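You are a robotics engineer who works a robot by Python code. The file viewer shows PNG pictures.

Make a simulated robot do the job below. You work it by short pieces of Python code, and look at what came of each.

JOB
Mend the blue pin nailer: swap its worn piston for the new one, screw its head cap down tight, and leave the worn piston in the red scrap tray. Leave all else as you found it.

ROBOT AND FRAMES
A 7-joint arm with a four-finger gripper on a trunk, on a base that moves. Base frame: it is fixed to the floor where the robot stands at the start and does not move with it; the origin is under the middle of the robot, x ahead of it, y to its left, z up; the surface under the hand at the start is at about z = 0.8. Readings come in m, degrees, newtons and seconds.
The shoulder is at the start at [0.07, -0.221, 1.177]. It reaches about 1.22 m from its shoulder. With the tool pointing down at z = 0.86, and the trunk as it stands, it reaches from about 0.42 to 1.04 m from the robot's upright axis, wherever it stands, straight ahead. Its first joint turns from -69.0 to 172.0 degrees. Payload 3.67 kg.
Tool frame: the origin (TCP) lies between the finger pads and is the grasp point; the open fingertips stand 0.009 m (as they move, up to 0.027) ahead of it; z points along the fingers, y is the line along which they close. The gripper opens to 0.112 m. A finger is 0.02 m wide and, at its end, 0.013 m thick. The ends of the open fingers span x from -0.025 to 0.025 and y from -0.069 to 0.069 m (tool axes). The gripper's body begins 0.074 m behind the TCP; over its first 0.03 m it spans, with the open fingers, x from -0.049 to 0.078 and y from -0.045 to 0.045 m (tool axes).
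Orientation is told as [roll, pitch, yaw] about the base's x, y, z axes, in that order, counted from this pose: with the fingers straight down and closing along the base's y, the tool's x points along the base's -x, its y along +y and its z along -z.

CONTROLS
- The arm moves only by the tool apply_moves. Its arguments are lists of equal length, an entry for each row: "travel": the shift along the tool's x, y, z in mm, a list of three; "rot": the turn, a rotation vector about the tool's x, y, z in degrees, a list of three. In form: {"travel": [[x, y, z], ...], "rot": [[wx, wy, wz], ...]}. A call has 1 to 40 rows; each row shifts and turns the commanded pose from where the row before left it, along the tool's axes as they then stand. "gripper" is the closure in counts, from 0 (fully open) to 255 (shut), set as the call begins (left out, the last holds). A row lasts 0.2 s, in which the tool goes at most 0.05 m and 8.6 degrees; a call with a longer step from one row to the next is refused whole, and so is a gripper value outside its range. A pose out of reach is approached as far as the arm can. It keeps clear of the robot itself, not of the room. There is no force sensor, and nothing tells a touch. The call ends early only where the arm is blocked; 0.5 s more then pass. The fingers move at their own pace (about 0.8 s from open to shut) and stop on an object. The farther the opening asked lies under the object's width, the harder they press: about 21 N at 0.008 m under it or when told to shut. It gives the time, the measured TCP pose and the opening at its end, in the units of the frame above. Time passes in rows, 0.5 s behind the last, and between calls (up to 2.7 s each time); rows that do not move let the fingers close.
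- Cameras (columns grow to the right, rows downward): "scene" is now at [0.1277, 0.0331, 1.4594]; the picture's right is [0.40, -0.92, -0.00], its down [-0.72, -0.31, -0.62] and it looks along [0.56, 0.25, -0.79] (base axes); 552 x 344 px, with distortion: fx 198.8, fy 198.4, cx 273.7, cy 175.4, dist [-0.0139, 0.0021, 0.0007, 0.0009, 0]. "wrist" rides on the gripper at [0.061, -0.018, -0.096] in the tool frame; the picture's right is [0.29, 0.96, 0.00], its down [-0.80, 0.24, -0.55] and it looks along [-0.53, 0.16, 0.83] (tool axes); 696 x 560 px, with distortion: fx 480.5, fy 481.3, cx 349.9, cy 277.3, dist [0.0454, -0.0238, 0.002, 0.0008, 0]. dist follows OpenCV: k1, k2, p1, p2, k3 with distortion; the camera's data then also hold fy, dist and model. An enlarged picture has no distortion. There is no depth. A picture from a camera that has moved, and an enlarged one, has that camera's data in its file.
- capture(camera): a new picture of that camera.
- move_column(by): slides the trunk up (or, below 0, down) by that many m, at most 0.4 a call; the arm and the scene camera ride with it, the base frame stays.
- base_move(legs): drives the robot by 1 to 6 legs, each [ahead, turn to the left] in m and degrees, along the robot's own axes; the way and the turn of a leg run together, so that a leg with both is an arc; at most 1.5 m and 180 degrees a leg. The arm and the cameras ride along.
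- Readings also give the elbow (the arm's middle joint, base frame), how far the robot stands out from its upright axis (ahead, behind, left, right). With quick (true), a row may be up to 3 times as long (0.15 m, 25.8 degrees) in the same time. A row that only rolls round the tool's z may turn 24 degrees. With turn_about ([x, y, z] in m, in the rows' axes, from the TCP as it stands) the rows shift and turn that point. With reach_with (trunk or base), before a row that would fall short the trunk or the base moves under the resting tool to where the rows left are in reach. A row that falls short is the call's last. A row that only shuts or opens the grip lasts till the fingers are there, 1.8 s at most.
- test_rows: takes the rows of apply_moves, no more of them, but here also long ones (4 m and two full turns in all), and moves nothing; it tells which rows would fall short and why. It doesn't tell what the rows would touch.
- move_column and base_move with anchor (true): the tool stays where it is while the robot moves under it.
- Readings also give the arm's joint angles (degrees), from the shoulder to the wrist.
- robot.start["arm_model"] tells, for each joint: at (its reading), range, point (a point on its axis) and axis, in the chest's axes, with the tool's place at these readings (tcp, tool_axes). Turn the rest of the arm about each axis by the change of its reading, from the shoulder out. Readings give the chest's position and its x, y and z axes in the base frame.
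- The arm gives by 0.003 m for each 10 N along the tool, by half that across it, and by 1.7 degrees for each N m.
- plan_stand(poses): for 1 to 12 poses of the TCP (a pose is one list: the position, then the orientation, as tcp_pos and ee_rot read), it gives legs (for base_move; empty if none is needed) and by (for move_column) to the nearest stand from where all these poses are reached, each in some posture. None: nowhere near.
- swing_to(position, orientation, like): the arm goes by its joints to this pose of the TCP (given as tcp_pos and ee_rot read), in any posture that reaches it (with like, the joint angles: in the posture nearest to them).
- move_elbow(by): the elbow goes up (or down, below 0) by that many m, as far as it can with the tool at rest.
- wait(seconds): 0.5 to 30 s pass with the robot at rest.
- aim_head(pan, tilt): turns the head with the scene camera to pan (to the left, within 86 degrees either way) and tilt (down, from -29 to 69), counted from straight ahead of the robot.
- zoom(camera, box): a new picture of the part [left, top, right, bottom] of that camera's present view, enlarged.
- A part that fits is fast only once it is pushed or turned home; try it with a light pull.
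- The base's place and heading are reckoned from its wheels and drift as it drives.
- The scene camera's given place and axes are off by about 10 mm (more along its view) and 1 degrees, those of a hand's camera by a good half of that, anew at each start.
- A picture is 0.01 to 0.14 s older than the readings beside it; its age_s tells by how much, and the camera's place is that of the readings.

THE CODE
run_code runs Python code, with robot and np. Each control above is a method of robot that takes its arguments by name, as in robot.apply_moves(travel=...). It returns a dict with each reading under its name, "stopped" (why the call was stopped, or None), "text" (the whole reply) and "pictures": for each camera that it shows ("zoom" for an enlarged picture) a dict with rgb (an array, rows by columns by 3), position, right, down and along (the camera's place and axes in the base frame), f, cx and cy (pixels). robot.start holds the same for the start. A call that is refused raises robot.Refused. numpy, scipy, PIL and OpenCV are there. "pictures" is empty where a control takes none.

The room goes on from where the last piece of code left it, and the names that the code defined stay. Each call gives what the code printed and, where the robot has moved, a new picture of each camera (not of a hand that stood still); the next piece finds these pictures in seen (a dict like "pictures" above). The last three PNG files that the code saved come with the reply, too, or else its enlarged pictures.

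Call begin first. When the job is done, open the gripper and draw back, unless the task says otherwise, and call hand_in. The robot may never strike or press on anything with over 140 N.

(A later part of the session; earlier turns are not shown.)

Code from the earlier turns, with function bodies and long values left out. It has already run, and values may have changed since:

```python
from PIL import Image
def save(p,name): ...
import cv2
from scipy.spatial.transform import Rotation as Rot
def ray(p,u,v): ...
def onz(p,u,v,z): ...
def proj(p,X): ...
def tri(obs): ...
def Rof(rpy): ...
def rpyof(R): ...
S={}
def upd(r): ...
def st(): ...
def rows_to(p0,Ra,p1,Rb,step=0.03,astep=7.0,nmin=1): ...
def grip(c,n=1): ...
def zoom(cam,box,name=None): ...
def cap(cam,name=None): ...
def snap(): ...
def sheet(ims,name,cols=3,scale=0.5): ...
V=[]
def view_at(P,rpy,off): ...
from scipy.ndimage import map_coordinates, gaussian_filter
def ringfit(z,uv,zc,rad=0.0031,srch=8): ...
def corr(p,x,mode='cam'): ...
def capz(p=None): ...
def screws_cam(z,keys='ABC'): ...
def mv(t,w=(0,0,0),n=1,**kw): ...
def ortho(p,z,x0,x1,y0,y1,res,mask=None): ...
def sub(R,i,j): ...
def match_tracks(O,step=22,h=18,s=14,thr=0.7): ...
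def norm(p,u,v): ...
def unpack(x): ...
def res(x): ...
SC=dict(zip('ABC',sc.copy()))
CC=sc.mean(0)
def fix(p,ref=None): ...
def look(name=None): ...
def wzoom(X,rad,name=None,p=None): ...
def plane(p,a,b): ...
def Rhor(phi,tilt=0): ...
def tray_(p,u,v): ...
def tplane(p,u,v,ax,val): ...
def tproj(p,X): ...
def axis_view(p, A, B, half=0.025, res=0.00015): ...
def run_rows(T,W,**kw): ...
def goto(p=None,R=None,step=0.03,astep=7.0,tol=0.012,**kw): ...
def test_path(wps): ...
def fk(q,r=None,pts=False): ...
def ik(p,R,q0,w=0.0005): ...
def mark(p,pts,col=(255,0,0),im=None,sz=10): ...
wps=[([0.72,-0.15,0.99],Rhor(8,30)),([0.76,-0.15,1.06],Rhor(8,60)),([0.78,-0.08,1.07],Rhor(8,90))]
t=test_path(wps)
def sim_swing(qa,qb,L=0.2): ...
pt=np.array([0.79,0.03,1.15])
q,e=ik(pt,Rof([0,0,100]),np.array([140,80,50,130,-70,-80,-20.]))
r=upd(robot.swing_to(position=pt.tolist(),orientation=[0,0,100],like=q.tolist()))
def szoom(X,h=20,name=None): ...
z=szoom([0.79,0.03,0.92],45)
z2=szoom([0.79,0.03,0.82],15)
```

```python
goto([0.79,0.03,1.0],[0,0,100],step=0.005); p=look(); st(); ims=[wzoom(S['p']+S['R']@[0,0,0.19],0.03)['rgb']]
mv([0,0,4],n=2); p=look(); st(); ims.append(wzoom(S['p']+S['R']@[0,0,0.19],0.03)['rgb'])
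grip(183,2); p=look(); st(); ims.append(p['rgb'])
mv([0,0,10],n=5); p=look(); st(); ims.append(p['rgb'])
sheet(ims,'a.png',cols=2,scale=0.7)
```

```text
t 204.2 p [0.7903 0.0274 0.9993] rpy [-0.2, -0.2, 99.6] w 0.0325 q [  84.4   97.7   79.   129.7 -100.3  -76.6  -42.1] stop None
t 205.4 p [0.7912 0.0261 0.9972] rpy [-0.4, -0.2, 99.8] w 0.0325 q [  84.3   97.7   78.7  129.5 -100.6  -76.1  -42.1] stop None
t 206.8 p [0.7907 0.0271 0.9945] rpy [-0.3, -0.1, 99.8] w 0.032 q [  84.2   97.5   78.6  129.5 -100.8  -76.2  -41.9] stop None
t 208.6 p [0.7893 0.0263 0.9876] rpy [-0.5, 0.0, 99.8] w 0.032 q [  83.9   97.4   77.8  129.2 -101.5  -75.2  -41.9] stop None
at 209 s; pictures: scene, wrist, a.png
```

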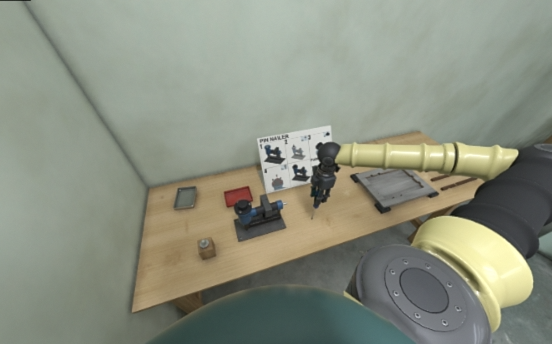

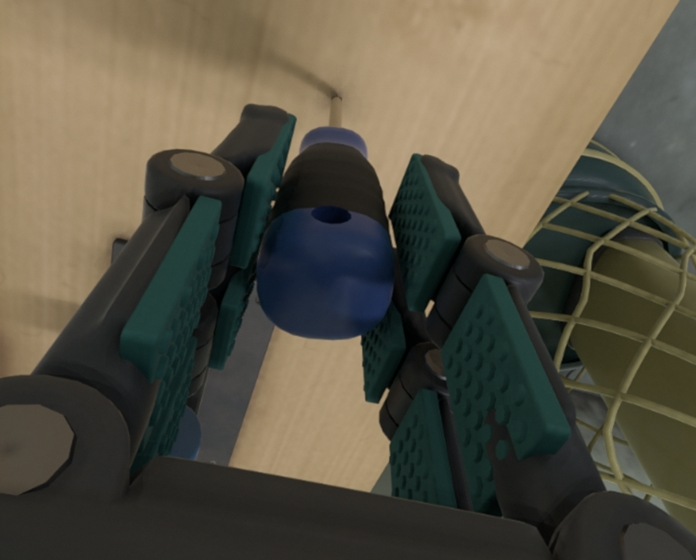

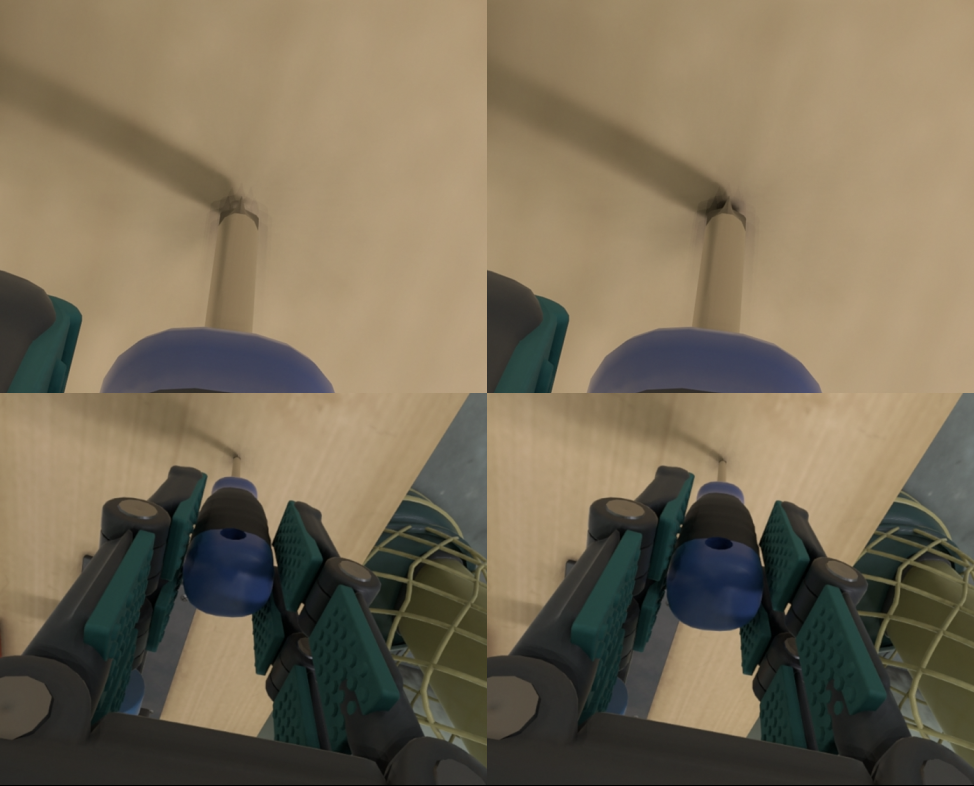

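```python
mv([0,0,18],n=8); p=look(); st(); ims=[p['rgb']]
mv([0,0,-2.5],n=1); grip(255,3); p=look(); st(); ZT=p['tcp'][2]; print(p['tcp'])
mv([0,0,-30],n=4); p=look(); st()
z=wzoom(S['p']+S['R']@[0,0,0.17],0.025)
z2=szoom(S['p']+[0,0,-0.07],40)
sheet([z['rgb'],z2['rgb']],'a.png',cols=2,scale=1)
```

```text
t 211.1 p [0.79   0.0272 0.9675] rpy [-0.3, 0.0, 99.7] w 0.031 q [  83.    96.5   76.1  128.6 -103.1  -73.1  -41.3] stop None
t 213.2 p [0.7905 0.027  0.9707] rpy [-0.3, 0.0, 99.9] w 0.031 q [  83.2   96.6   76.3  128.6 -102.7  -73.5  -41.5] stop None
[0.7905 0.027  0.9707]
t 214.8 p [0.7897 0.0277 1.0006] rpy [-0.3, 0.0, 99.9] w 0.031 q [  83.9   97.4   78.5  129.5 -101.   -75.8  -41.8] stop None
at 215 s; pictures: scene, wrist, a.png
```

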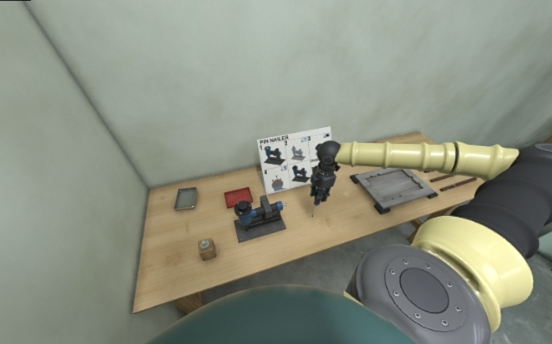

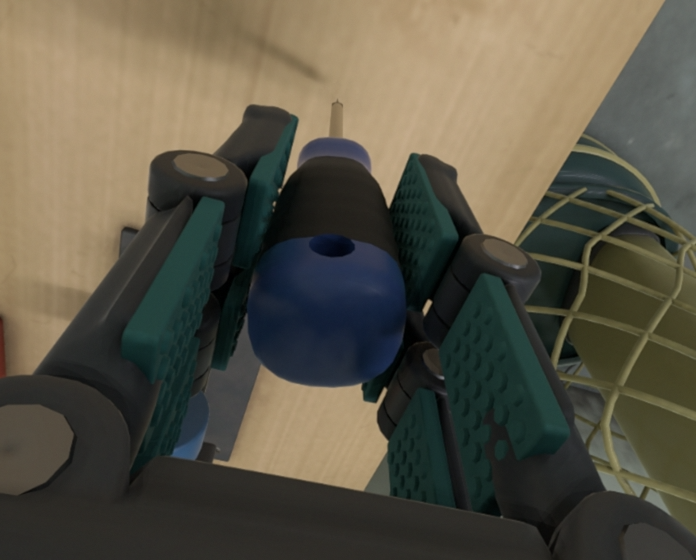

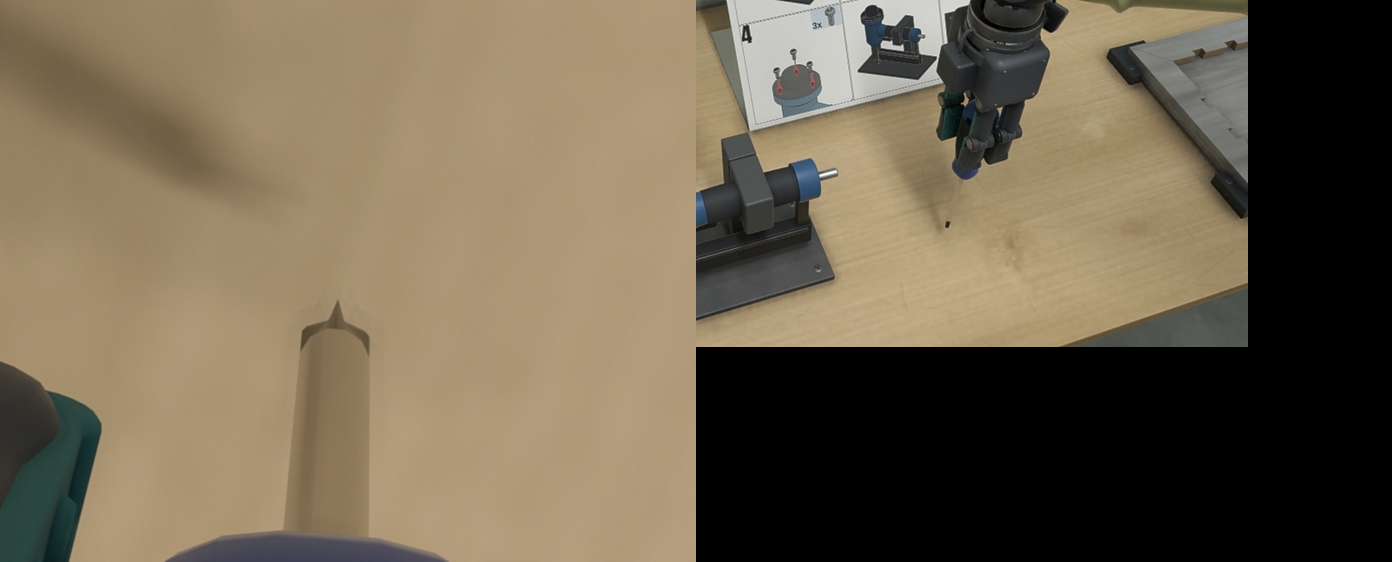

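```python
LT=0.169
TIP=tplane(z,336.5,323,2,LT); print('tip',TIP, 'collar', tplane(z,328,531,2,0.105))
print('handle',tplane(p,327,310,2,LT-0.211+0.017), tplane(p,335,161,2,LT-0.211+0.10))
def cross_angle(z,X,r0=0.001,r1=0.0024,dz=-0.002):
    im,_,_,_=ortho(z,X[2]+dz,X[0]-0.005,X[0]+0.005,X[1]-0.005,X[1]+0.005,0.00004); return im
z8=fix(V[8][1],V[8][0])
ims=[cross_angle(z8,SC[k]) for k in 'ABC']
goto([0.79,0.03,1.22],[0,0,100]); goto([0.79,0.30,1.22],[0,0,100])
r=upd(robot.move_column(by=-0.18,anchor=True)); st(); print(r['elbow'],r['trunk travel left (down, up)'])
robot.aim_head(pan=-18,tilt=40)
look(); ims.append(szoom(CC,22)['rgb'])
sheet(ims,'a.png',cols=4,scale=1)
```

```text
tip [-0.0036  0.      0.169 ] collar [-0.0019  0.0003  0.105 ]
handle [ 0.0045 -0.0004 -0.025 ] [ 0.0046 -0.0009  0.058 ]
t 222.7 p [0.7911 0.2965 1.2198] rpy [0.1, 0.0, 100.3] w 0.031 q [ 112.    61.3   99.3  119.9  -65.5 -108.7  -12.2] stop None
[0.7417, -0.1507, 1.2743] [-0.608, 0.232]
at 224 s; pictures: scene, wrist
```

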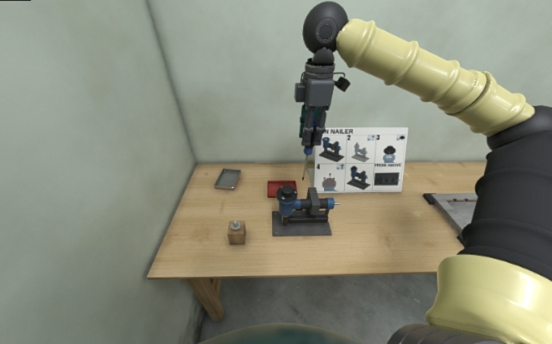

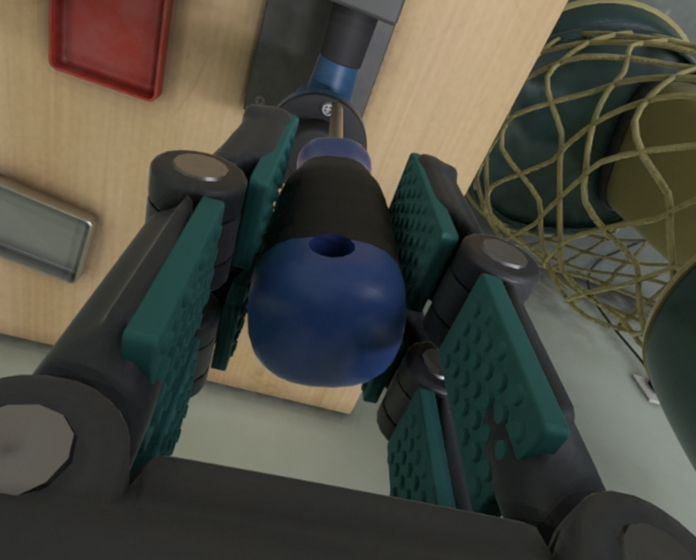

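```python
sheet(ims,'b.png',cols=4,scale=1)
goto([0.72,0.42,1.19],[0,0,10]); st()
RL=[]
for k in range(4):
    p=look(); z=szoom(S['p']+[0,0,-0.10],28); RL.append((p,z)); st()
    if k<3: mv([0,0,0],[0,0,-90],n=5)
sheet([z['rgb'] for p,z in RL],'c.png',cols=2,scale=1)
```

```text
t 228.0 p [0.7212 0.4195 1.1904] rpy [0.1, 0.0, 9.8] w 0.031 q [126.7  47.6  80.  122.5 -60.2 -91.8  87.9] stop None
t 228.5 p [0.7209 0.4199 1.1911] rpy [0.0, 0.0, 9.8] w 0.031 q [126.7  47.6  80.  122.5 -60.2 -91.8  87.9] stop None
t 230.6 p [0.7195 0.4205 1.1893] rpy [0.2, 0.0, 99.8] w 0.031 q [116.5  48.   91.5 122.5 -63.2 -98.1   1.5] stop None
t 232.6 p [0.7198 0.4194 1.1899] rpy [-0.1, 0.2, -170.2] w 0.031 q [ 113.4   47.9   95.5  122.6  -64.3 -100.2  -87.5] stop None
t 235.3 p [0.7194 0.4191 1.1899] rpy [0.0, 0.1, -80.2] w 0.031 q [  96.5   45.1  114.8  122.8  -69.1 -111.4 -172.5] stop None
at 235 s; pictures: scene, wrist, c.png
```

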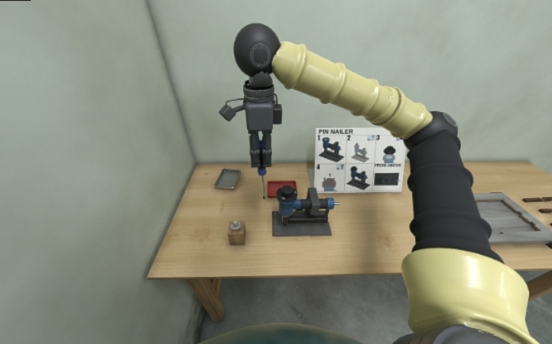

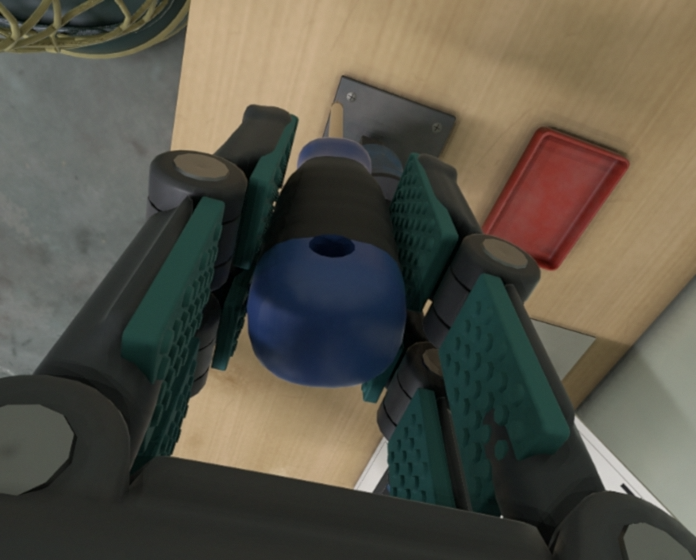

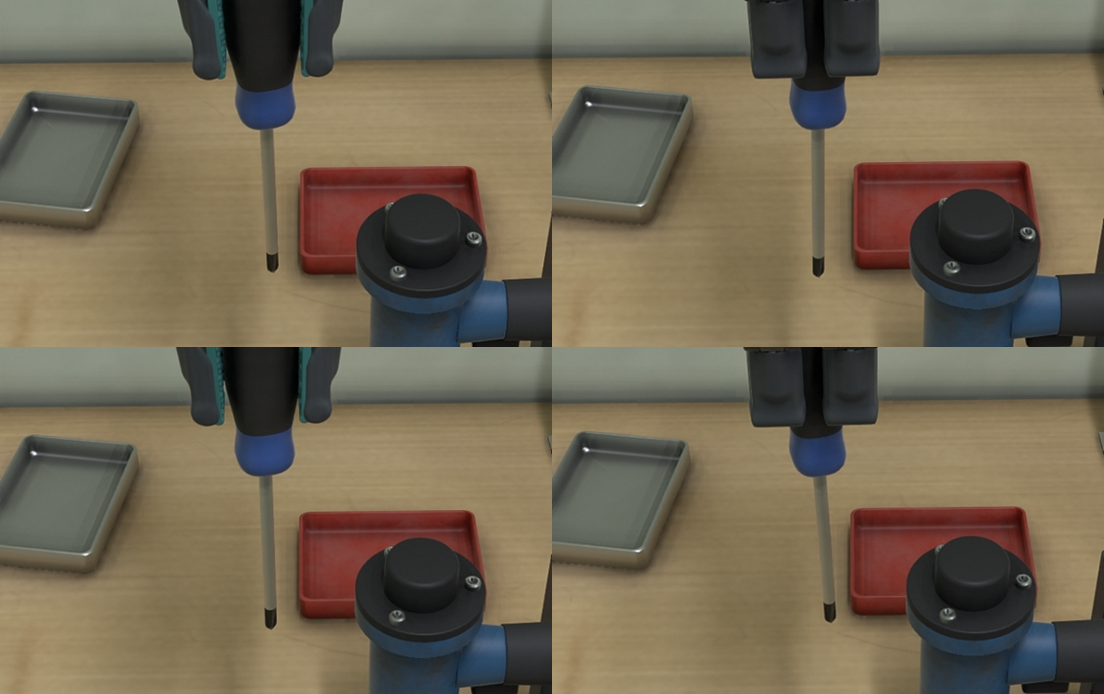

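View /workdir/runs/start0/b.png

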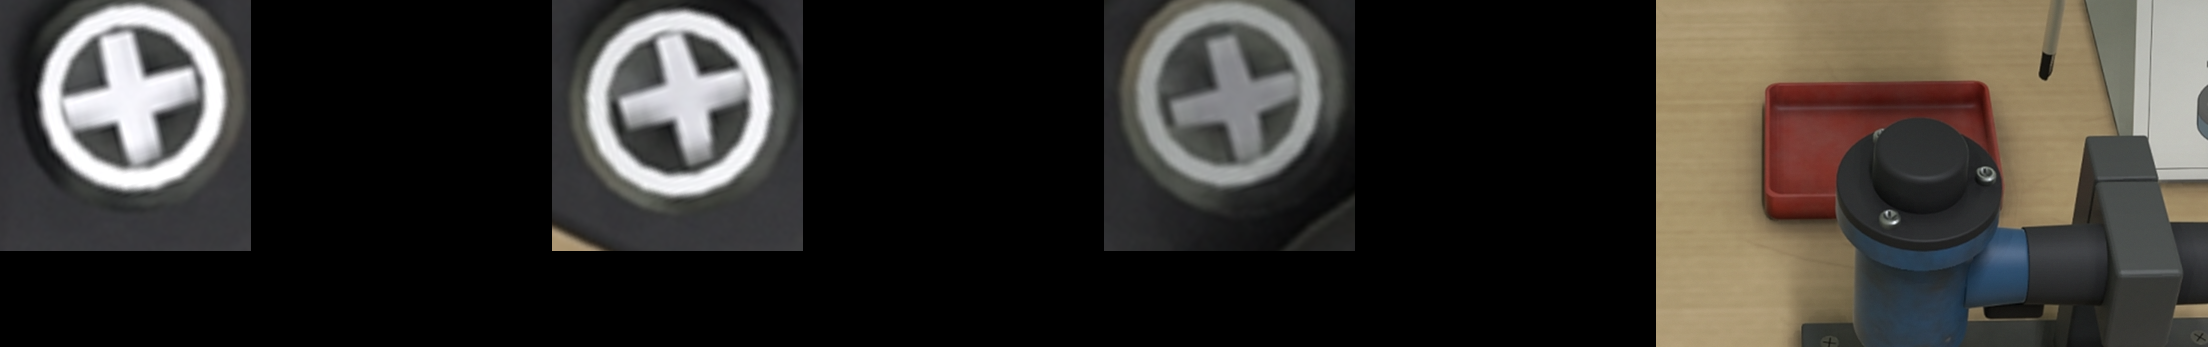

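```python
mv([0,0,-25]); mv([0,0,0],[0,0,320],n=16); st()
r=upd(robot.move_elbow(by=0.2)); st(); print(r['elbow']); print(r['text'])
def tipw(): return S['p']+S['R']@TIP
def tip_to(X,yaw=None,**kw):
    R=S['R'] if yaw is None else Rof([0,0,yaw]); return goto(np.array(X)-R@TIP,R,**kw)
look(); tip_to(SC['B']+[0,0,0.045],-40); tip_to(SC['B']+[0,0,0.016],-40,step=0.008); p=look(); st(); print(tipw()-SC['B'])
z=wzoom(SC['B'],0.025); z2=szoom(CC+[0,0,0.01],15)
sheet([z['rgb'],z2['rgb']],'a.png',cols=2,scale=1)
```

```text
t 239.9 p [0.7208 0.421  1.2141] rpy [0.0, -0.1, -40.0] w 0.031 q [136.4  45.6  70.7 120.9 -55.3 -87.9 133.6] stop None
t 242.3 p [0.7202 0.4204 1.2154] rpy [0.0, 0.1, -40.0] w 0.031 q [168.7  21.9  28.2 120.9 -27.9 -62.2 104.4] stop None
[0.5139, 0.0346, 1.6332]
t: 242.3
tcp_pos: [0.7202, 0.4204, 1.2154]
ee_rot: [0.0, 0.1, -40.0]
gripper_width: 0.031
joint angles: [168.7, 21.9, 28.2, 120.9, -27.9, -62.2, 104.4]
elbow: [0.5139, 0.0346, 1.6332]
trunk travel left (down, up): [-0.608, 0.232]
robot x, y, heading: [0.1715, 0.3122, 24.7]
stands out: [0.613, 0.28, 0.3, 0.49]
chest position: [0.1693, 0.3126, 1.1604]
chest axes: [[0.9097, 0.4153, -0.0004], [-0.4153, 0.9097, 0.0009], [0.0007, -0.0007, 1.0]]
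head pan, tilt: [-18.1, 40.0]
t 247.1 p [0.7542 0.3618 1.1817] rpy [0.0, 0.0, -40.0] w 0.031 q [160.7  39.   35.1 123.2 -46.  -70.  114.4] stop None
[-0.001   0.0004  0.0169]
at 247 s; pictures: scene, wrist, a.png
```

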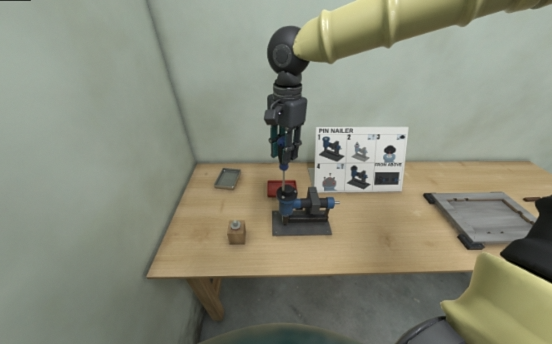

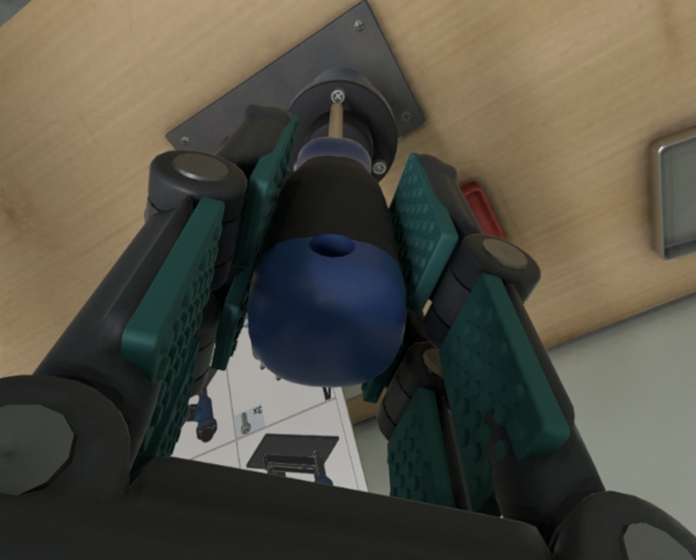

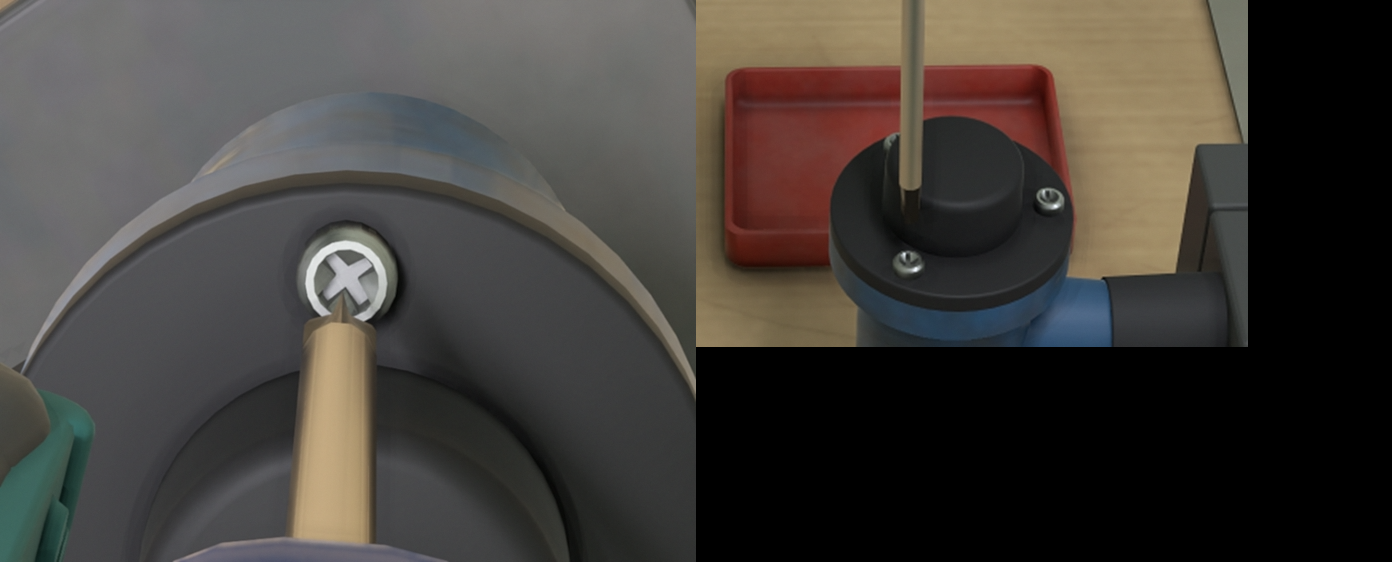

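```python
TB=[337-58,103-47,337+58,103+47]
def tipzoom(name=None):
    p=look(); z=zoom('wrist',TB,name)
    for k in ['position','right','down','along','tcp','R']: z[k]=p[k]
    return z
def find_ring(z,X,srch=40,rad=0.0033):
    g=gaussian_filter(z['rgb'].astype(float).mean(2),1.0)
    a=np.linspace(0,2*np.pi,72,endpoint=False); c=np.stack([np.cos(a),np.sin(a),0*a],1); c0=proj(z,X)[0]
    r1=proj(z,X+c*rad)-c0; r0=proj(z,X+c*rad*0.80)-c0; r2=proj(z,X+c*rad*1.22)-c0
    t=tproj(z,TIP)[0]
    du,dv=np.meshgrid(np.arange(-srch,srch+.1,1.),np.arange(-srch,srch+.1,1.)); cc=c0+np.stack([du.ravel(),dv.ravel()],1)
    def f(r):
        P=cc[:,None,:]+r[None]; return map_coordinates(g,[P[...,1],P[...,0]],order=1),P
    v1,P=f(r1); v0,_=f(r0); v2,_=f(r2)
    ok=~((abs(P[...,0]-t[0])<38)&(P[...,1]>t[1]-8))
    s=((np.tanh((v1-v0)/20)+np.tanh((v1-v2)/20))*ok).sum(1)/np.maximum(ok.sum(1),36)
    k=s.argmax(); return cc[k],s[k]
def meas(X,ims=None):
    z=tipzoom(); uv,s=find_ring(z,X); Xm=onz(z,*uv,X[2]); t=z['tcp']+z['R']@TIP
    if ims is not None:
        im=z['rgb'].copy(); a=np.linspace(0,2*np.pi,16,endpoint=False)
        for u,v in proj(z,Xm+0.0033*np.stack([np.cos(a),np.sin(a),0*a],1)): cv2.circle(im,(int(u),int(v)),1,(0,255,0),-1)
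        im=mark(z,proj(z,[t,[t[0],t[1],X[2]]]),im=im); ims.append(im[130:430,200:500])
    return Xm-t,s
def wmove(d,n=1,**kw): return mv(S['R'].T@np.array(d)*1000,n=n,**kw)
def servo(X,h,ims=None,tol=0.0006,it=6):
    for k in range(it):
        e,s=meas(X,ims); print('  err',np.round(e*1000,1),round(s,2))
        if np.hypot(e[0],e[1])<tol and abs(e[2]+h)<0.0025: return e
        wmove([e[0],e[1],e[2]+h if abs(e[2]+h)>0.0012 else 0],n=2)
    return meas(X,ims)[0]
ims=[]
tip_to(SC['B']+[0,0,0.016],-91); st()
servo(SC['B'],0.008,ims); st()
sheet(ims,'a.png',cols=3,scale=1)
```

```text
t 249.7 p [0.7558 0.3628 1.1809] rpy [0.1, 0.1, -91.1] w 0.031 q [163.3  35.7  30.9 123.1 -43.1 -66.8 162.2] stop None
  err [  0.7  -0.1 -16.2] 1.81
  err [-0.  -0.9 -7.9] 1.36
  err [ 0.2  0.5 -8.2] 1.56
t 253.3 p [0.7567 0.3615 1.1731] rpy [0.1, 0.2, -91.1] w 0.031 q [162.7  36.   30.8 123.5 -43.9 -66.2 162.7] stop None
at 253 s; pictures: scene, wrist, a.png
```

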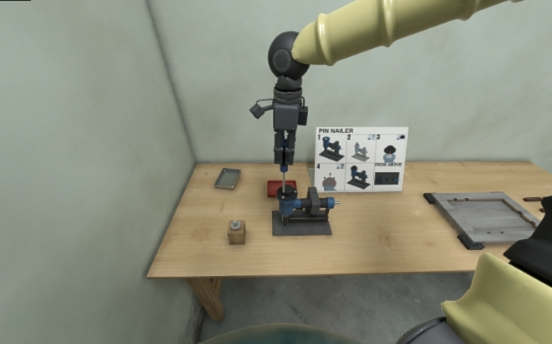

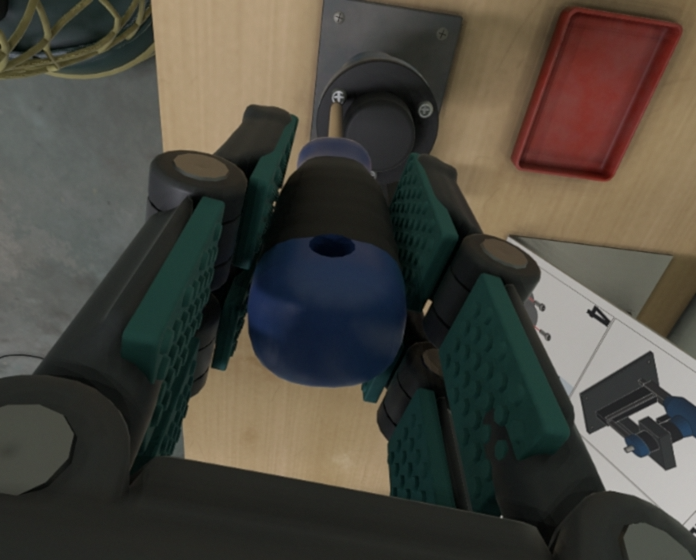

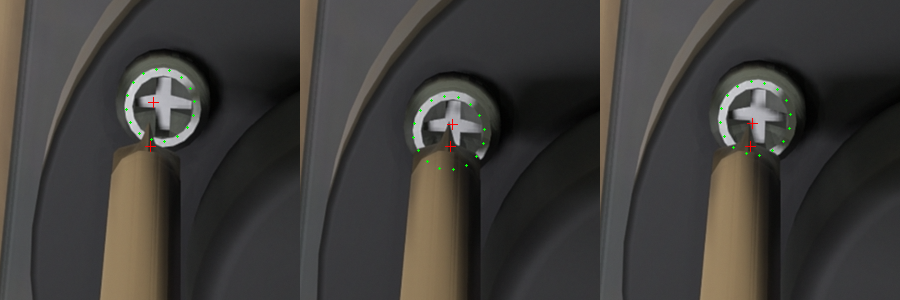

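```python
def crop(z): return z['rgb'][130:430,200:500]
def scrop(X,h=8):
    z=szoom(X,28); u,v=proj(z,X)[0]
    z=szoom(X,h*1.0); return cv2.resize(z['rgb'][:,102:449],(300,300))
ims=[];im2=[]
for dz in [7,4,3]:
    wmove([0,0,-dz/1000],n=2); z=tipzoom(); ims.append(crop(z)); im2.append(scrop(SC['B'],12)); print(np.round((tipw()-SC['B'])*1000,1))
sheet(ims+im2,'a.png',cols=3,scale=1)
```

```text
[ 0.3 -0.6  1.6]
[ 0.1 -0.3 -2.6]
[ 0.2 -0.3 -2.5]
at 257 s; pictures: scene, wrist, a.png
```

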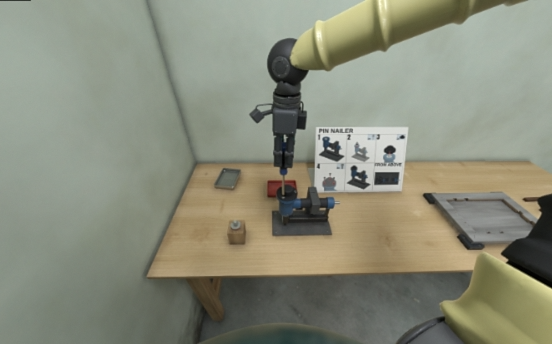

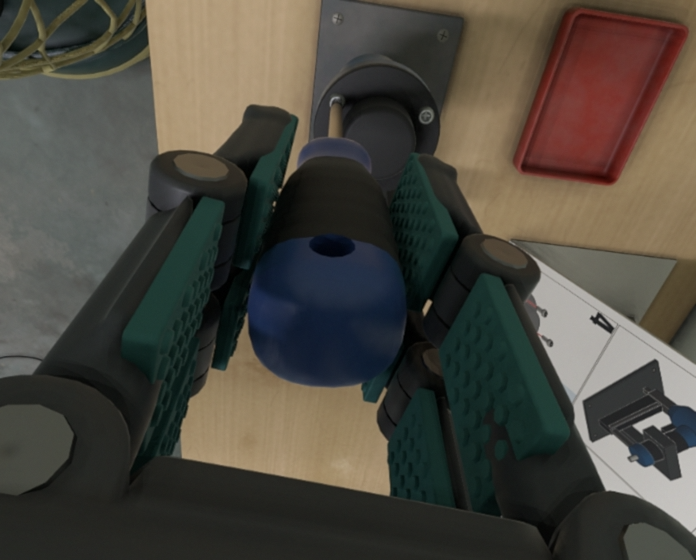

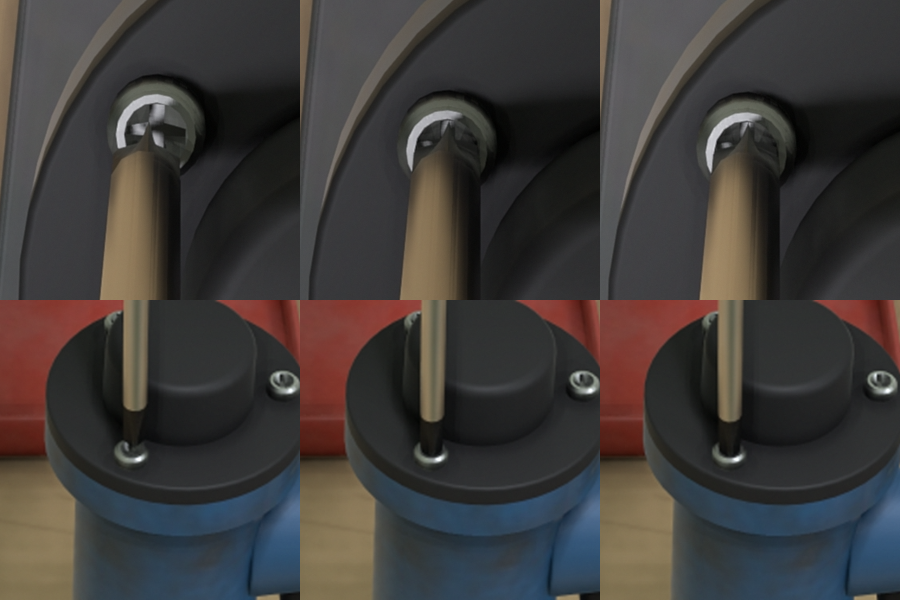

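```python
def turn(deg,dz=0,step=12,**kw):
    # deg>0: counter-clockwise from above (loosen); dz: rise in mm over the turn
    n=int(np.ceil(abs(deg)/step))
    return run_rows([[0,0,-dz/n]]*n,[[0,0,-deg/n]]*n,turn_about=TIP.tolist(),**kw)
wmove([0,0,-0.0015]); ims=[];im2=[]
for a in [15,15,30]:
    turn(a,step=5); z=tipzoom(); ims.append(crop(z)); im2.append(scrop(SC['B'],12)); print(np.round((tipw()-SC['B'])*1000,1)); st()
sheet(ims+im2,'a.png',cols=3,scale=1)
```

```text
[-0.   1.1 -2.3]
t 258.9 p [0.7567 0.3629 1.1626] rpy [0.2, 0.2, -76.2] w 0.031 q [160.2  38.1  33.1 124.1 -46.8 -66.9 150.3] stop None
[-0.2  0.2 -2.6]
t 260.3 p [0.7547 0.3609 1.1622] rpy [0.6, 0.2, -61.1] w 0.031 q [158.5  40.7  36.2 124.5 -49.2 -69.1 137.7] stop None
[-0.3 -0.3 -2.1]
t 262.3 p [0.7535 0.36   1.1628] rpy [0.4, -0.2, -31.5] w 0.031 q [154.4  44.3  41.7 124.5 -52.4 -73.2 111.4] stop None
at 262 s; pictures: scene, wrist, a.png
```

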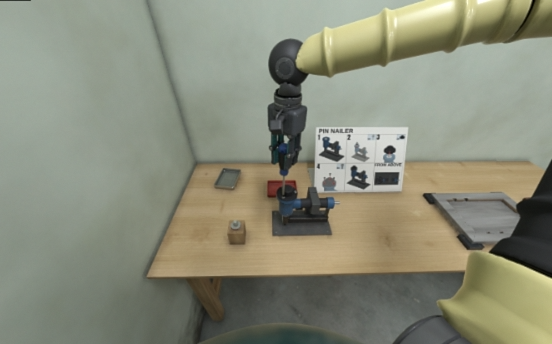

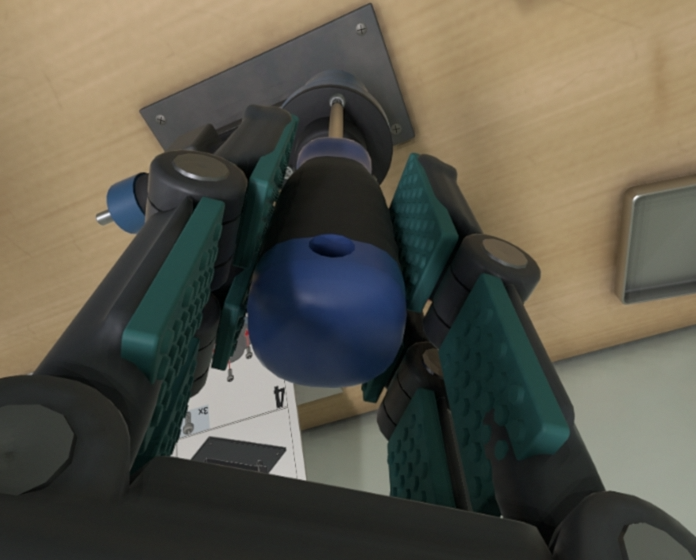

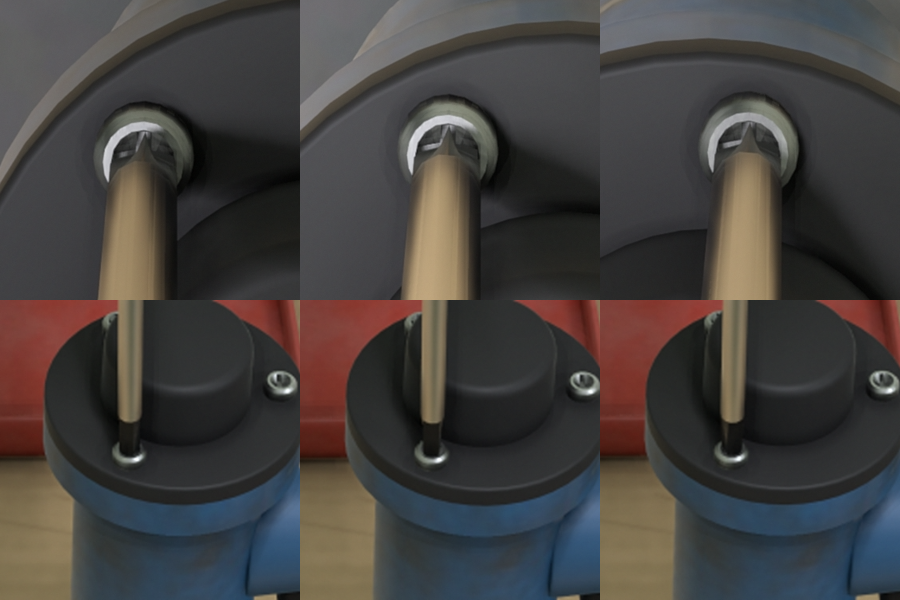

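```python
ims=[];im2=[]
for a in [100,100,100]:
    turn(a,step=8); z=tipzoom(); ims.append(crop(z)); im2.append(scrop(SC['B'],12)); print(np.round((tipw()-SC['B'])*1000,1)); st()
sheet(ims+im2,'a.png',cols=3,scale=1)
```

```text
[ 0.2  0.7 -2.2]
t 265.9 p [0.7553 0.3564 1.1627] rpy [-0.6, -0.1, 68.5] w 0.031 q [142.1  51.8  57.7 124.8 -59.4 -83.4  18.1] stop None
[-1.5 -1.1 -2.1]
t 269.3 p [0.7591 0.3561 1.1628] rpy [-0.4, 0.2, 168.6] w 0.031 q [130.9  55.   70.9 124.1 -63.1 -89.9 -78.8] stop None
[-0.6  1.8 -2. ]
t 273.3 p [0.7559 0.3634 1.1629] rpy [0.5, 0.4, -91.2] w 0.031 q [ 108.4   55.6   97.7  124.2  -68.7 -102.3 -172.5] stop None
at 273 s; pictures: scene, wrist, a.png
```

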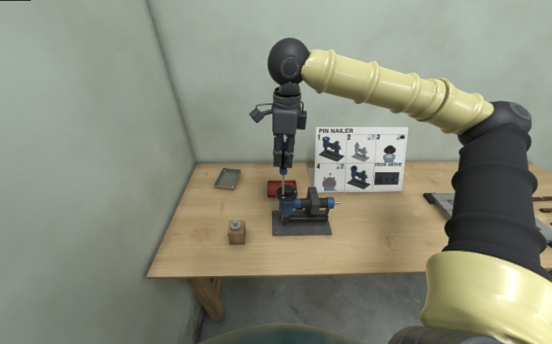

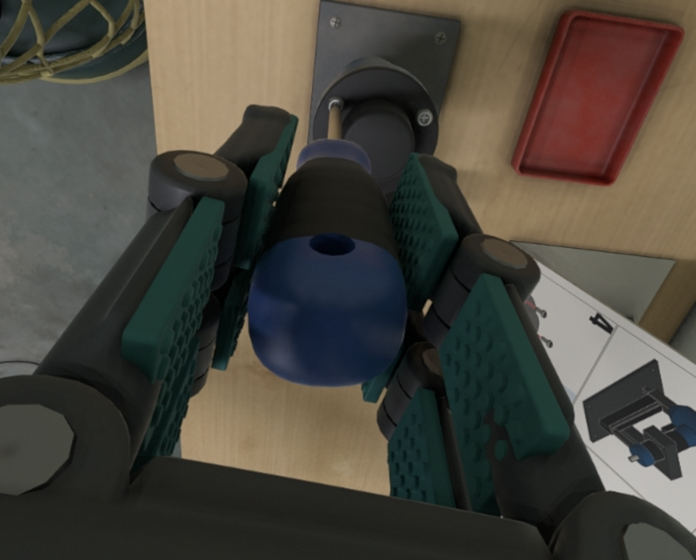

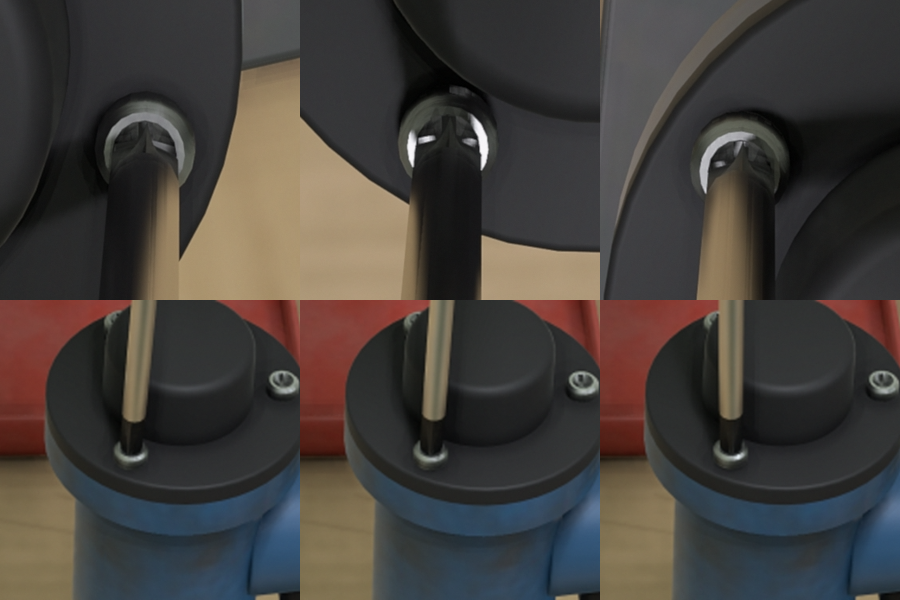

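```python
ims=[];im2=[]
wmove([0,0,0.004],n=2); z=tipzoom(); ims.append(crop(z)); im2.append(scrop(SC['B'],12)); print(np.round((tipw()-SC['B'])*1000,1))
wmove([0,0,0.012],n=3); z=tipzoom(); ims.append(crop(z)); im2.append(scrop(SC['B'],12)); print(np.round((tipw()-SC['B'])*1000,1))
ZA=z
mv([0,0,0],[0,0,360],n=16); z=tipzoom(); ims.append(crop(z)); im2.append(scrop(SC['B'],12)); print(np.round((tipw()-SC['B'])*1000,1)); st()
print(tproj(z,TIP))
sheet(ims+im2,'a.png',cols=3,scale=1)
```

```text
[-0.6  0.4 -1.3]
[-0.7  0.4  9. ]
[0.  0.5 7.6]
t 281.0 p [0.7579 0.3624 1.1725] rpy [0.0, 0.2, -91.0] w 0.031 q [152.3  45.8  45.5 123.3 -53.  -76.3 172. ] stop None
[[350.4389 275.5005]]
at 281 s; pictures: scene, wrist, a.png
```

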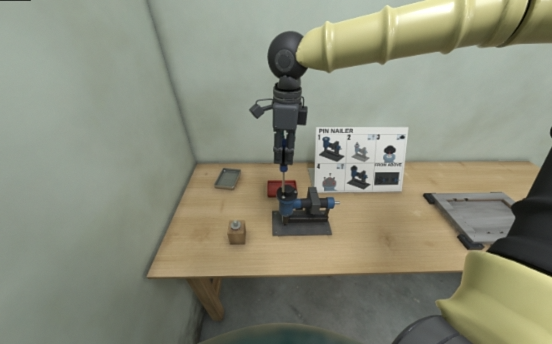

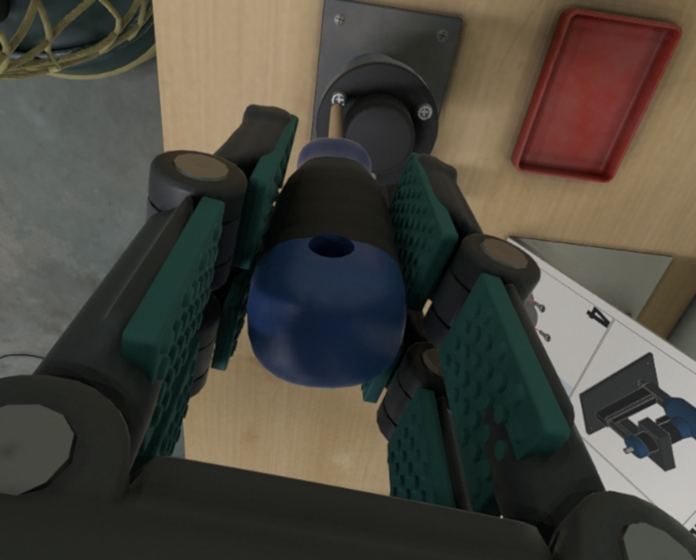

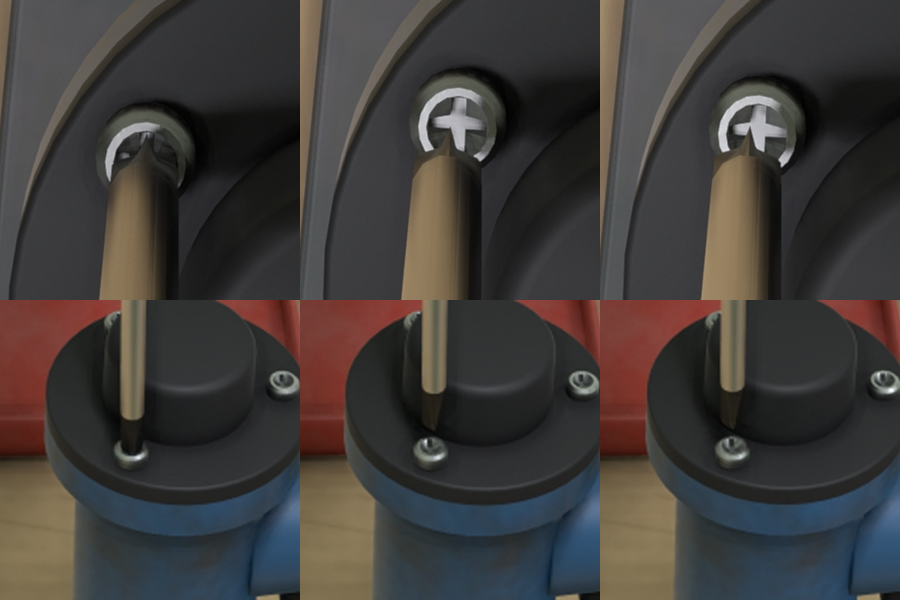

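```python
im=cv2.resize(z['rgb'][240:330,300:400],None,fx=8,fy=8,interpolation=cv2.INTER_CUBIC); im=np.clip(im*1.5,0,255).astype(np.uint8)
for x in range(0,100,10):
    for y in range(0,90,10): cv2.circle(im,(x*8+4,y*8+4),2,(255,0,0),-1)
Image.fromarray(im).save('a.png')
g=z['rgb'].astype(float).mean(2)
for y in [300,340,380,420,460]:
    d=np.gradient(gaussian_filter(g,1)[y]); print(y,290+np.argsort(-abs(d[290:330]))[:2],365+np.argsort(-abs(d[365:400]))[:3])
```

```text
300 [318 317] [387 388 386]
340 [309 308] [381 380 382]
380 [305 306] [381 380 368]
420 [301 302] [368 380 367]
460 [298 297] [367 380 366]
at 281 s; pictures: a.png
```

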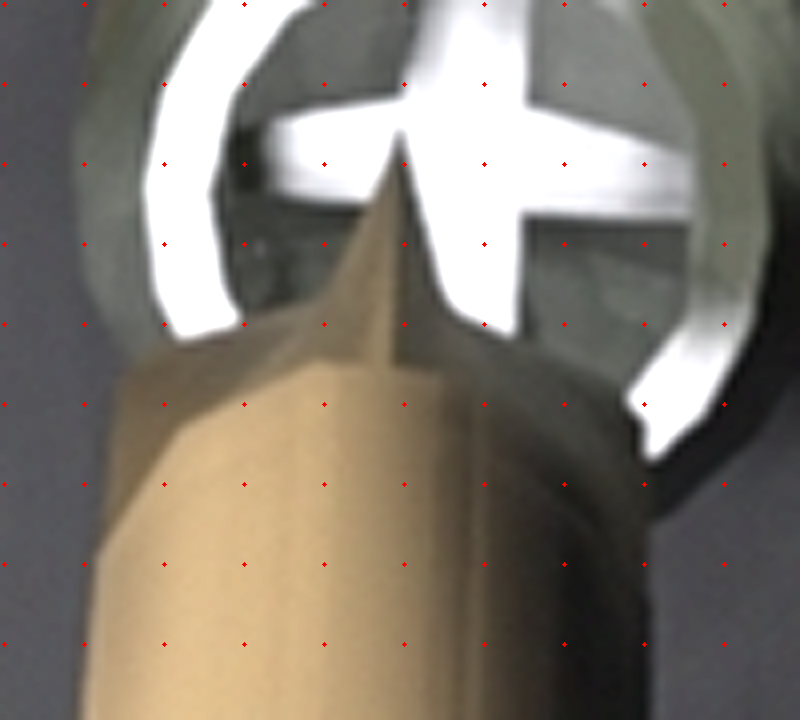

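```python
def _m(pts): return (np.array(pts,float)-4)/8+[300,240]
TREF=np.array([347.3,279.0])
polys=[_m([(400,128),(320,295),(180,340),(120,378),(98,560)]),_m([(400,128),(448,300),(520,337),(625,392),(648,520)]),_m([(98,560),(180,430),(315,362),(440,373),(540,450)]),np.array([(311.5,310),(303,400.)]),np.array([(381,310),(380.4,400.)])]
EP=[];EN=[];EW=[]
for pl_,w_ in zip(polys,[1,1,1.5,0.6,0.6]):
    for a,b in zip(pl_[:-1],pl_[1:]):
        L=np.linalg.norm(b-a); t=(b-a)/L
        for s in np.arange(0.75,L,1.5): EP.append(a+t*s-TREF); EN.append([-t[1],t[0]]); EW.append(w_)
EP,EN,EW=map(np.array,(EP,EN,EW))
def find_tip(z,srch=22):
    c0=tproj(z,TIP)[0]; f=np.log(z['rgb'].astype(float)+15)
    du,dv=np.meshgrid(np.arange(-srch,srch+.1,1.),np.arange(-srch,srch+.1,1.)); cc=c0+np.stack([du.ravel(),dv.ravel()],1)
    P=cc[:,None,:]+EP[None]; acc=0
    for ch in (0,2):
        g=gaussian_filter(f[...,ch],0.9); gy,gx=np.gradient(g)
        a=map_coordinates(gx,[P[...,1],P[...,0]],order=1); b=map_coordinates(gy,[P[...,1],P[...,0]],order=1)
        n=abs(a*EN[:,0]+b*EN[:,1]); t=abs(-a*EN[:,1]+b*EN[:,0]); acc=np.maximum(acc,np.maximum(n-t,0))
    s=(np.tanh(acc/0.06)*EW).sum(1)/EW.sum(); k=s.argmax(); return cc[k],s[k]
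def meas(X,ims=None,track=True):
    global TIP
    z=tipzoom(); st_=0
    if track:
        uv,st_=find_tip(z)
        if st_>0.35: TIP=tplane(z,*uv,2,LT)
    uv,s=find_ring(z,X); Xm=onz(z,*uv,X[2]); t=z['tcp']+z['R']@TIP; S['z']=z; S['Xm']=Xm
    if ims is not None:
        im=z['rgb'].copy(); a=np.linspace(0,2*np.pi,16,endpoint=False)
        for u,v in proj(z,Xm+0.0033*np.stack([np.cos(a),np.sin(a),0*a],1)): cv2.circle(im,(int(u),int(v)),1,(0,255,0),-1)
        for u,v in (tproj(z,TIP)[0]+EP)[::4]: im[int(round(v)),int(round(u))]=(255,0,0)
        im=mark(z,proj(z,[[t[0],t[1],X[2]]]),im=im); ims.append(im[180:380,250:450])
    return Xm-t,(s,st_)
def servo(X,h,ims=None,tol=0.0007,it=6):
    log=[]
    for k in range(it+1):
        im=[]; e,s=meas(X,im); log.append(np.round(e*1000,1).tolist())
        if (np.hypot(e[0],e[1])<tol and abs(e[2]+h)<0.0025) or k==it: break
        if s[0]<0.6: raise RuntimeError(f'ring lost {s}')
        wmove([e[0],e[1],e[2]+h if abs(e[2]+h)>0.0012 else 0],n=2)
    if ims is not None: ims.append(im[0])
    print('  servo',log[-1],len(log),np.round(s,2),'TIP',np.round(TIP[:2]*1000,1)); return e
HZ={k:0.0 for k in 'ABC'}; HZ['B']=0.0006; TURNS={k:0 for k in 'ABC'}; TURNS['B']=1
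def Xs(k): return SC[k]+[0,0,HZ[k]]
def level(yaw):
    # bring the tool exactly upright at this yaw, about the tip
    R=Rof([0,0,yaw]); w=np.degrees(Rot.from_matrix(S['R'].T@R).as_rotvec())
    if np.linalg.norm(w)>0.5: run_rows([[0,0,0]]*int(np.ceil(np.linalg.norm(w)/7)),[list(w/np.ceil(np.linalg.norm(w)/7))]*int(np.ceil(np.linalg.norm(w)/7)),turn_about=TIP.tolist())
def stroke(k,ims,im2,deg=360,press=3.0,yaw0=-91,pitch=0.7):
    X=Xs(k); level(yaw0); e=servo(X,0.007,ims)
    wmove([0,0,e[2]-0.0025-press/1000],n=4); look(); d0=(tipw()-SC[k])[2]
    turn(deg,dz=pitch*deg/360,step=8); z=tipzoom(); d1=(tipw()-SC[k])[2]; ims.append(z['rgb'][180:380,250:450]); q=S['q'].copy()
    HZ[k]+=pitch*deg/360/1000; TURNS[k]+=deg/360
    wmove([0,0,0.0025+press/1000+0.008],n=4); im2.append(cv2.resize(scrop(SC[k]+[0,0,0.003],9)[50:250,50:250],(200,200)))
    mv([0,0,0],[0,0,deg],n=int(np.ceil(abs(deg)/22.5))); look()
    print(k,'turns',TURNS[k],'seat',round(d0*1000,1),'->',round(d1*1000,1),'q',q[[0,2,5,6]],S['q'][[0,2,5,6]])
ims=[];im2=[]
for i in range(2): stroke('B',ims,im2)
sheet(ims+im2,'a.png',cols=3,scale=1)
```

```text
servo [-0.4, -0.6, -8.2] 2 [1.61 0.78] TIP [-4.1 -0.1]
B turns 2.0 seat -1.7 -> -0.1 q [ 107.2   98.5 -102.6 -172.4] [152.3  45.7 -76.3 172.6]
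  servo [0.7, 0.9, -6.8] 7 [1.49 0.78] TIP [-4.2 -0.5]
B turns 3.0 seat -0.9 -> -0.7 q [ 105.8  100.8 -104.2 -172.4] [151.2  47.  -77.6 172.1]
at 329 s; pictures: scene, wrist, a.png
```

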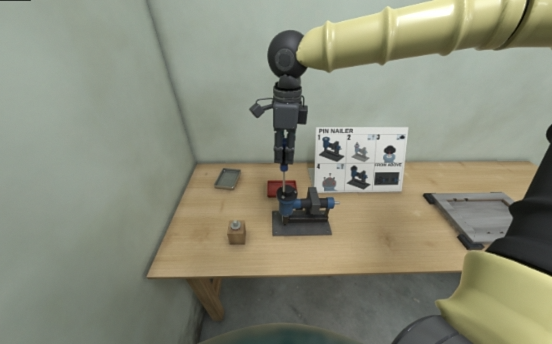

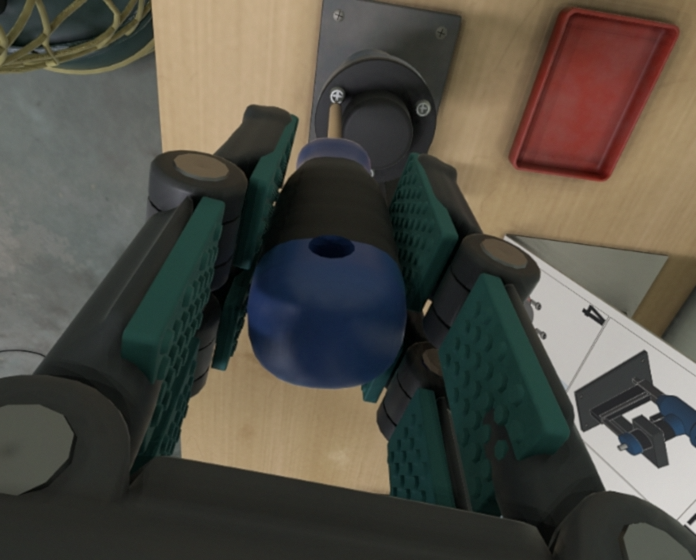

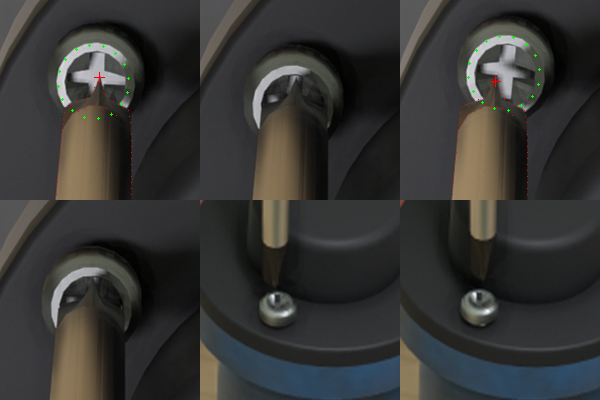

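```python
def capview():
    ps=cap('scene'); u,v=proj(ps,CC)[0]; return zoom('scene',[u-20,v-14,u+20,v+11])
servo.__defaults__=(None,0.0009,5)
ims=[];im2=[];cv_=[capview()['rgb']]
for i in range(2): stroke('B',ims,im2)
cv_.append(capview()['rgb'])
sheet(ims+im2,'a.png',cols=3,scale=1); sheet(cv_,'b.png',cols=2,scale=1)
```

```text
servo [0.2, -0.3, -5.6] 3 [1.43 0.78] TIP [-4.1 -0.7]
B turns 4.0 seat -0.1 -> 0.6 q [ 104.6  101.8 -104.7 -172.1] [150.9  47.1 -77.7 171.8]
  servo [0.2, 0.4, -7.3] 2 [1.56 0.78] TIP [-3.5 -0.9]
B turns 5.0 seat 1.0 -> 2.0 q [ 106.3  100.8 -104.  -172.4] [151.5  46.4 -76.8 172.4]
at 370 s; pictures: scene, wrist, a.png, b.png
```

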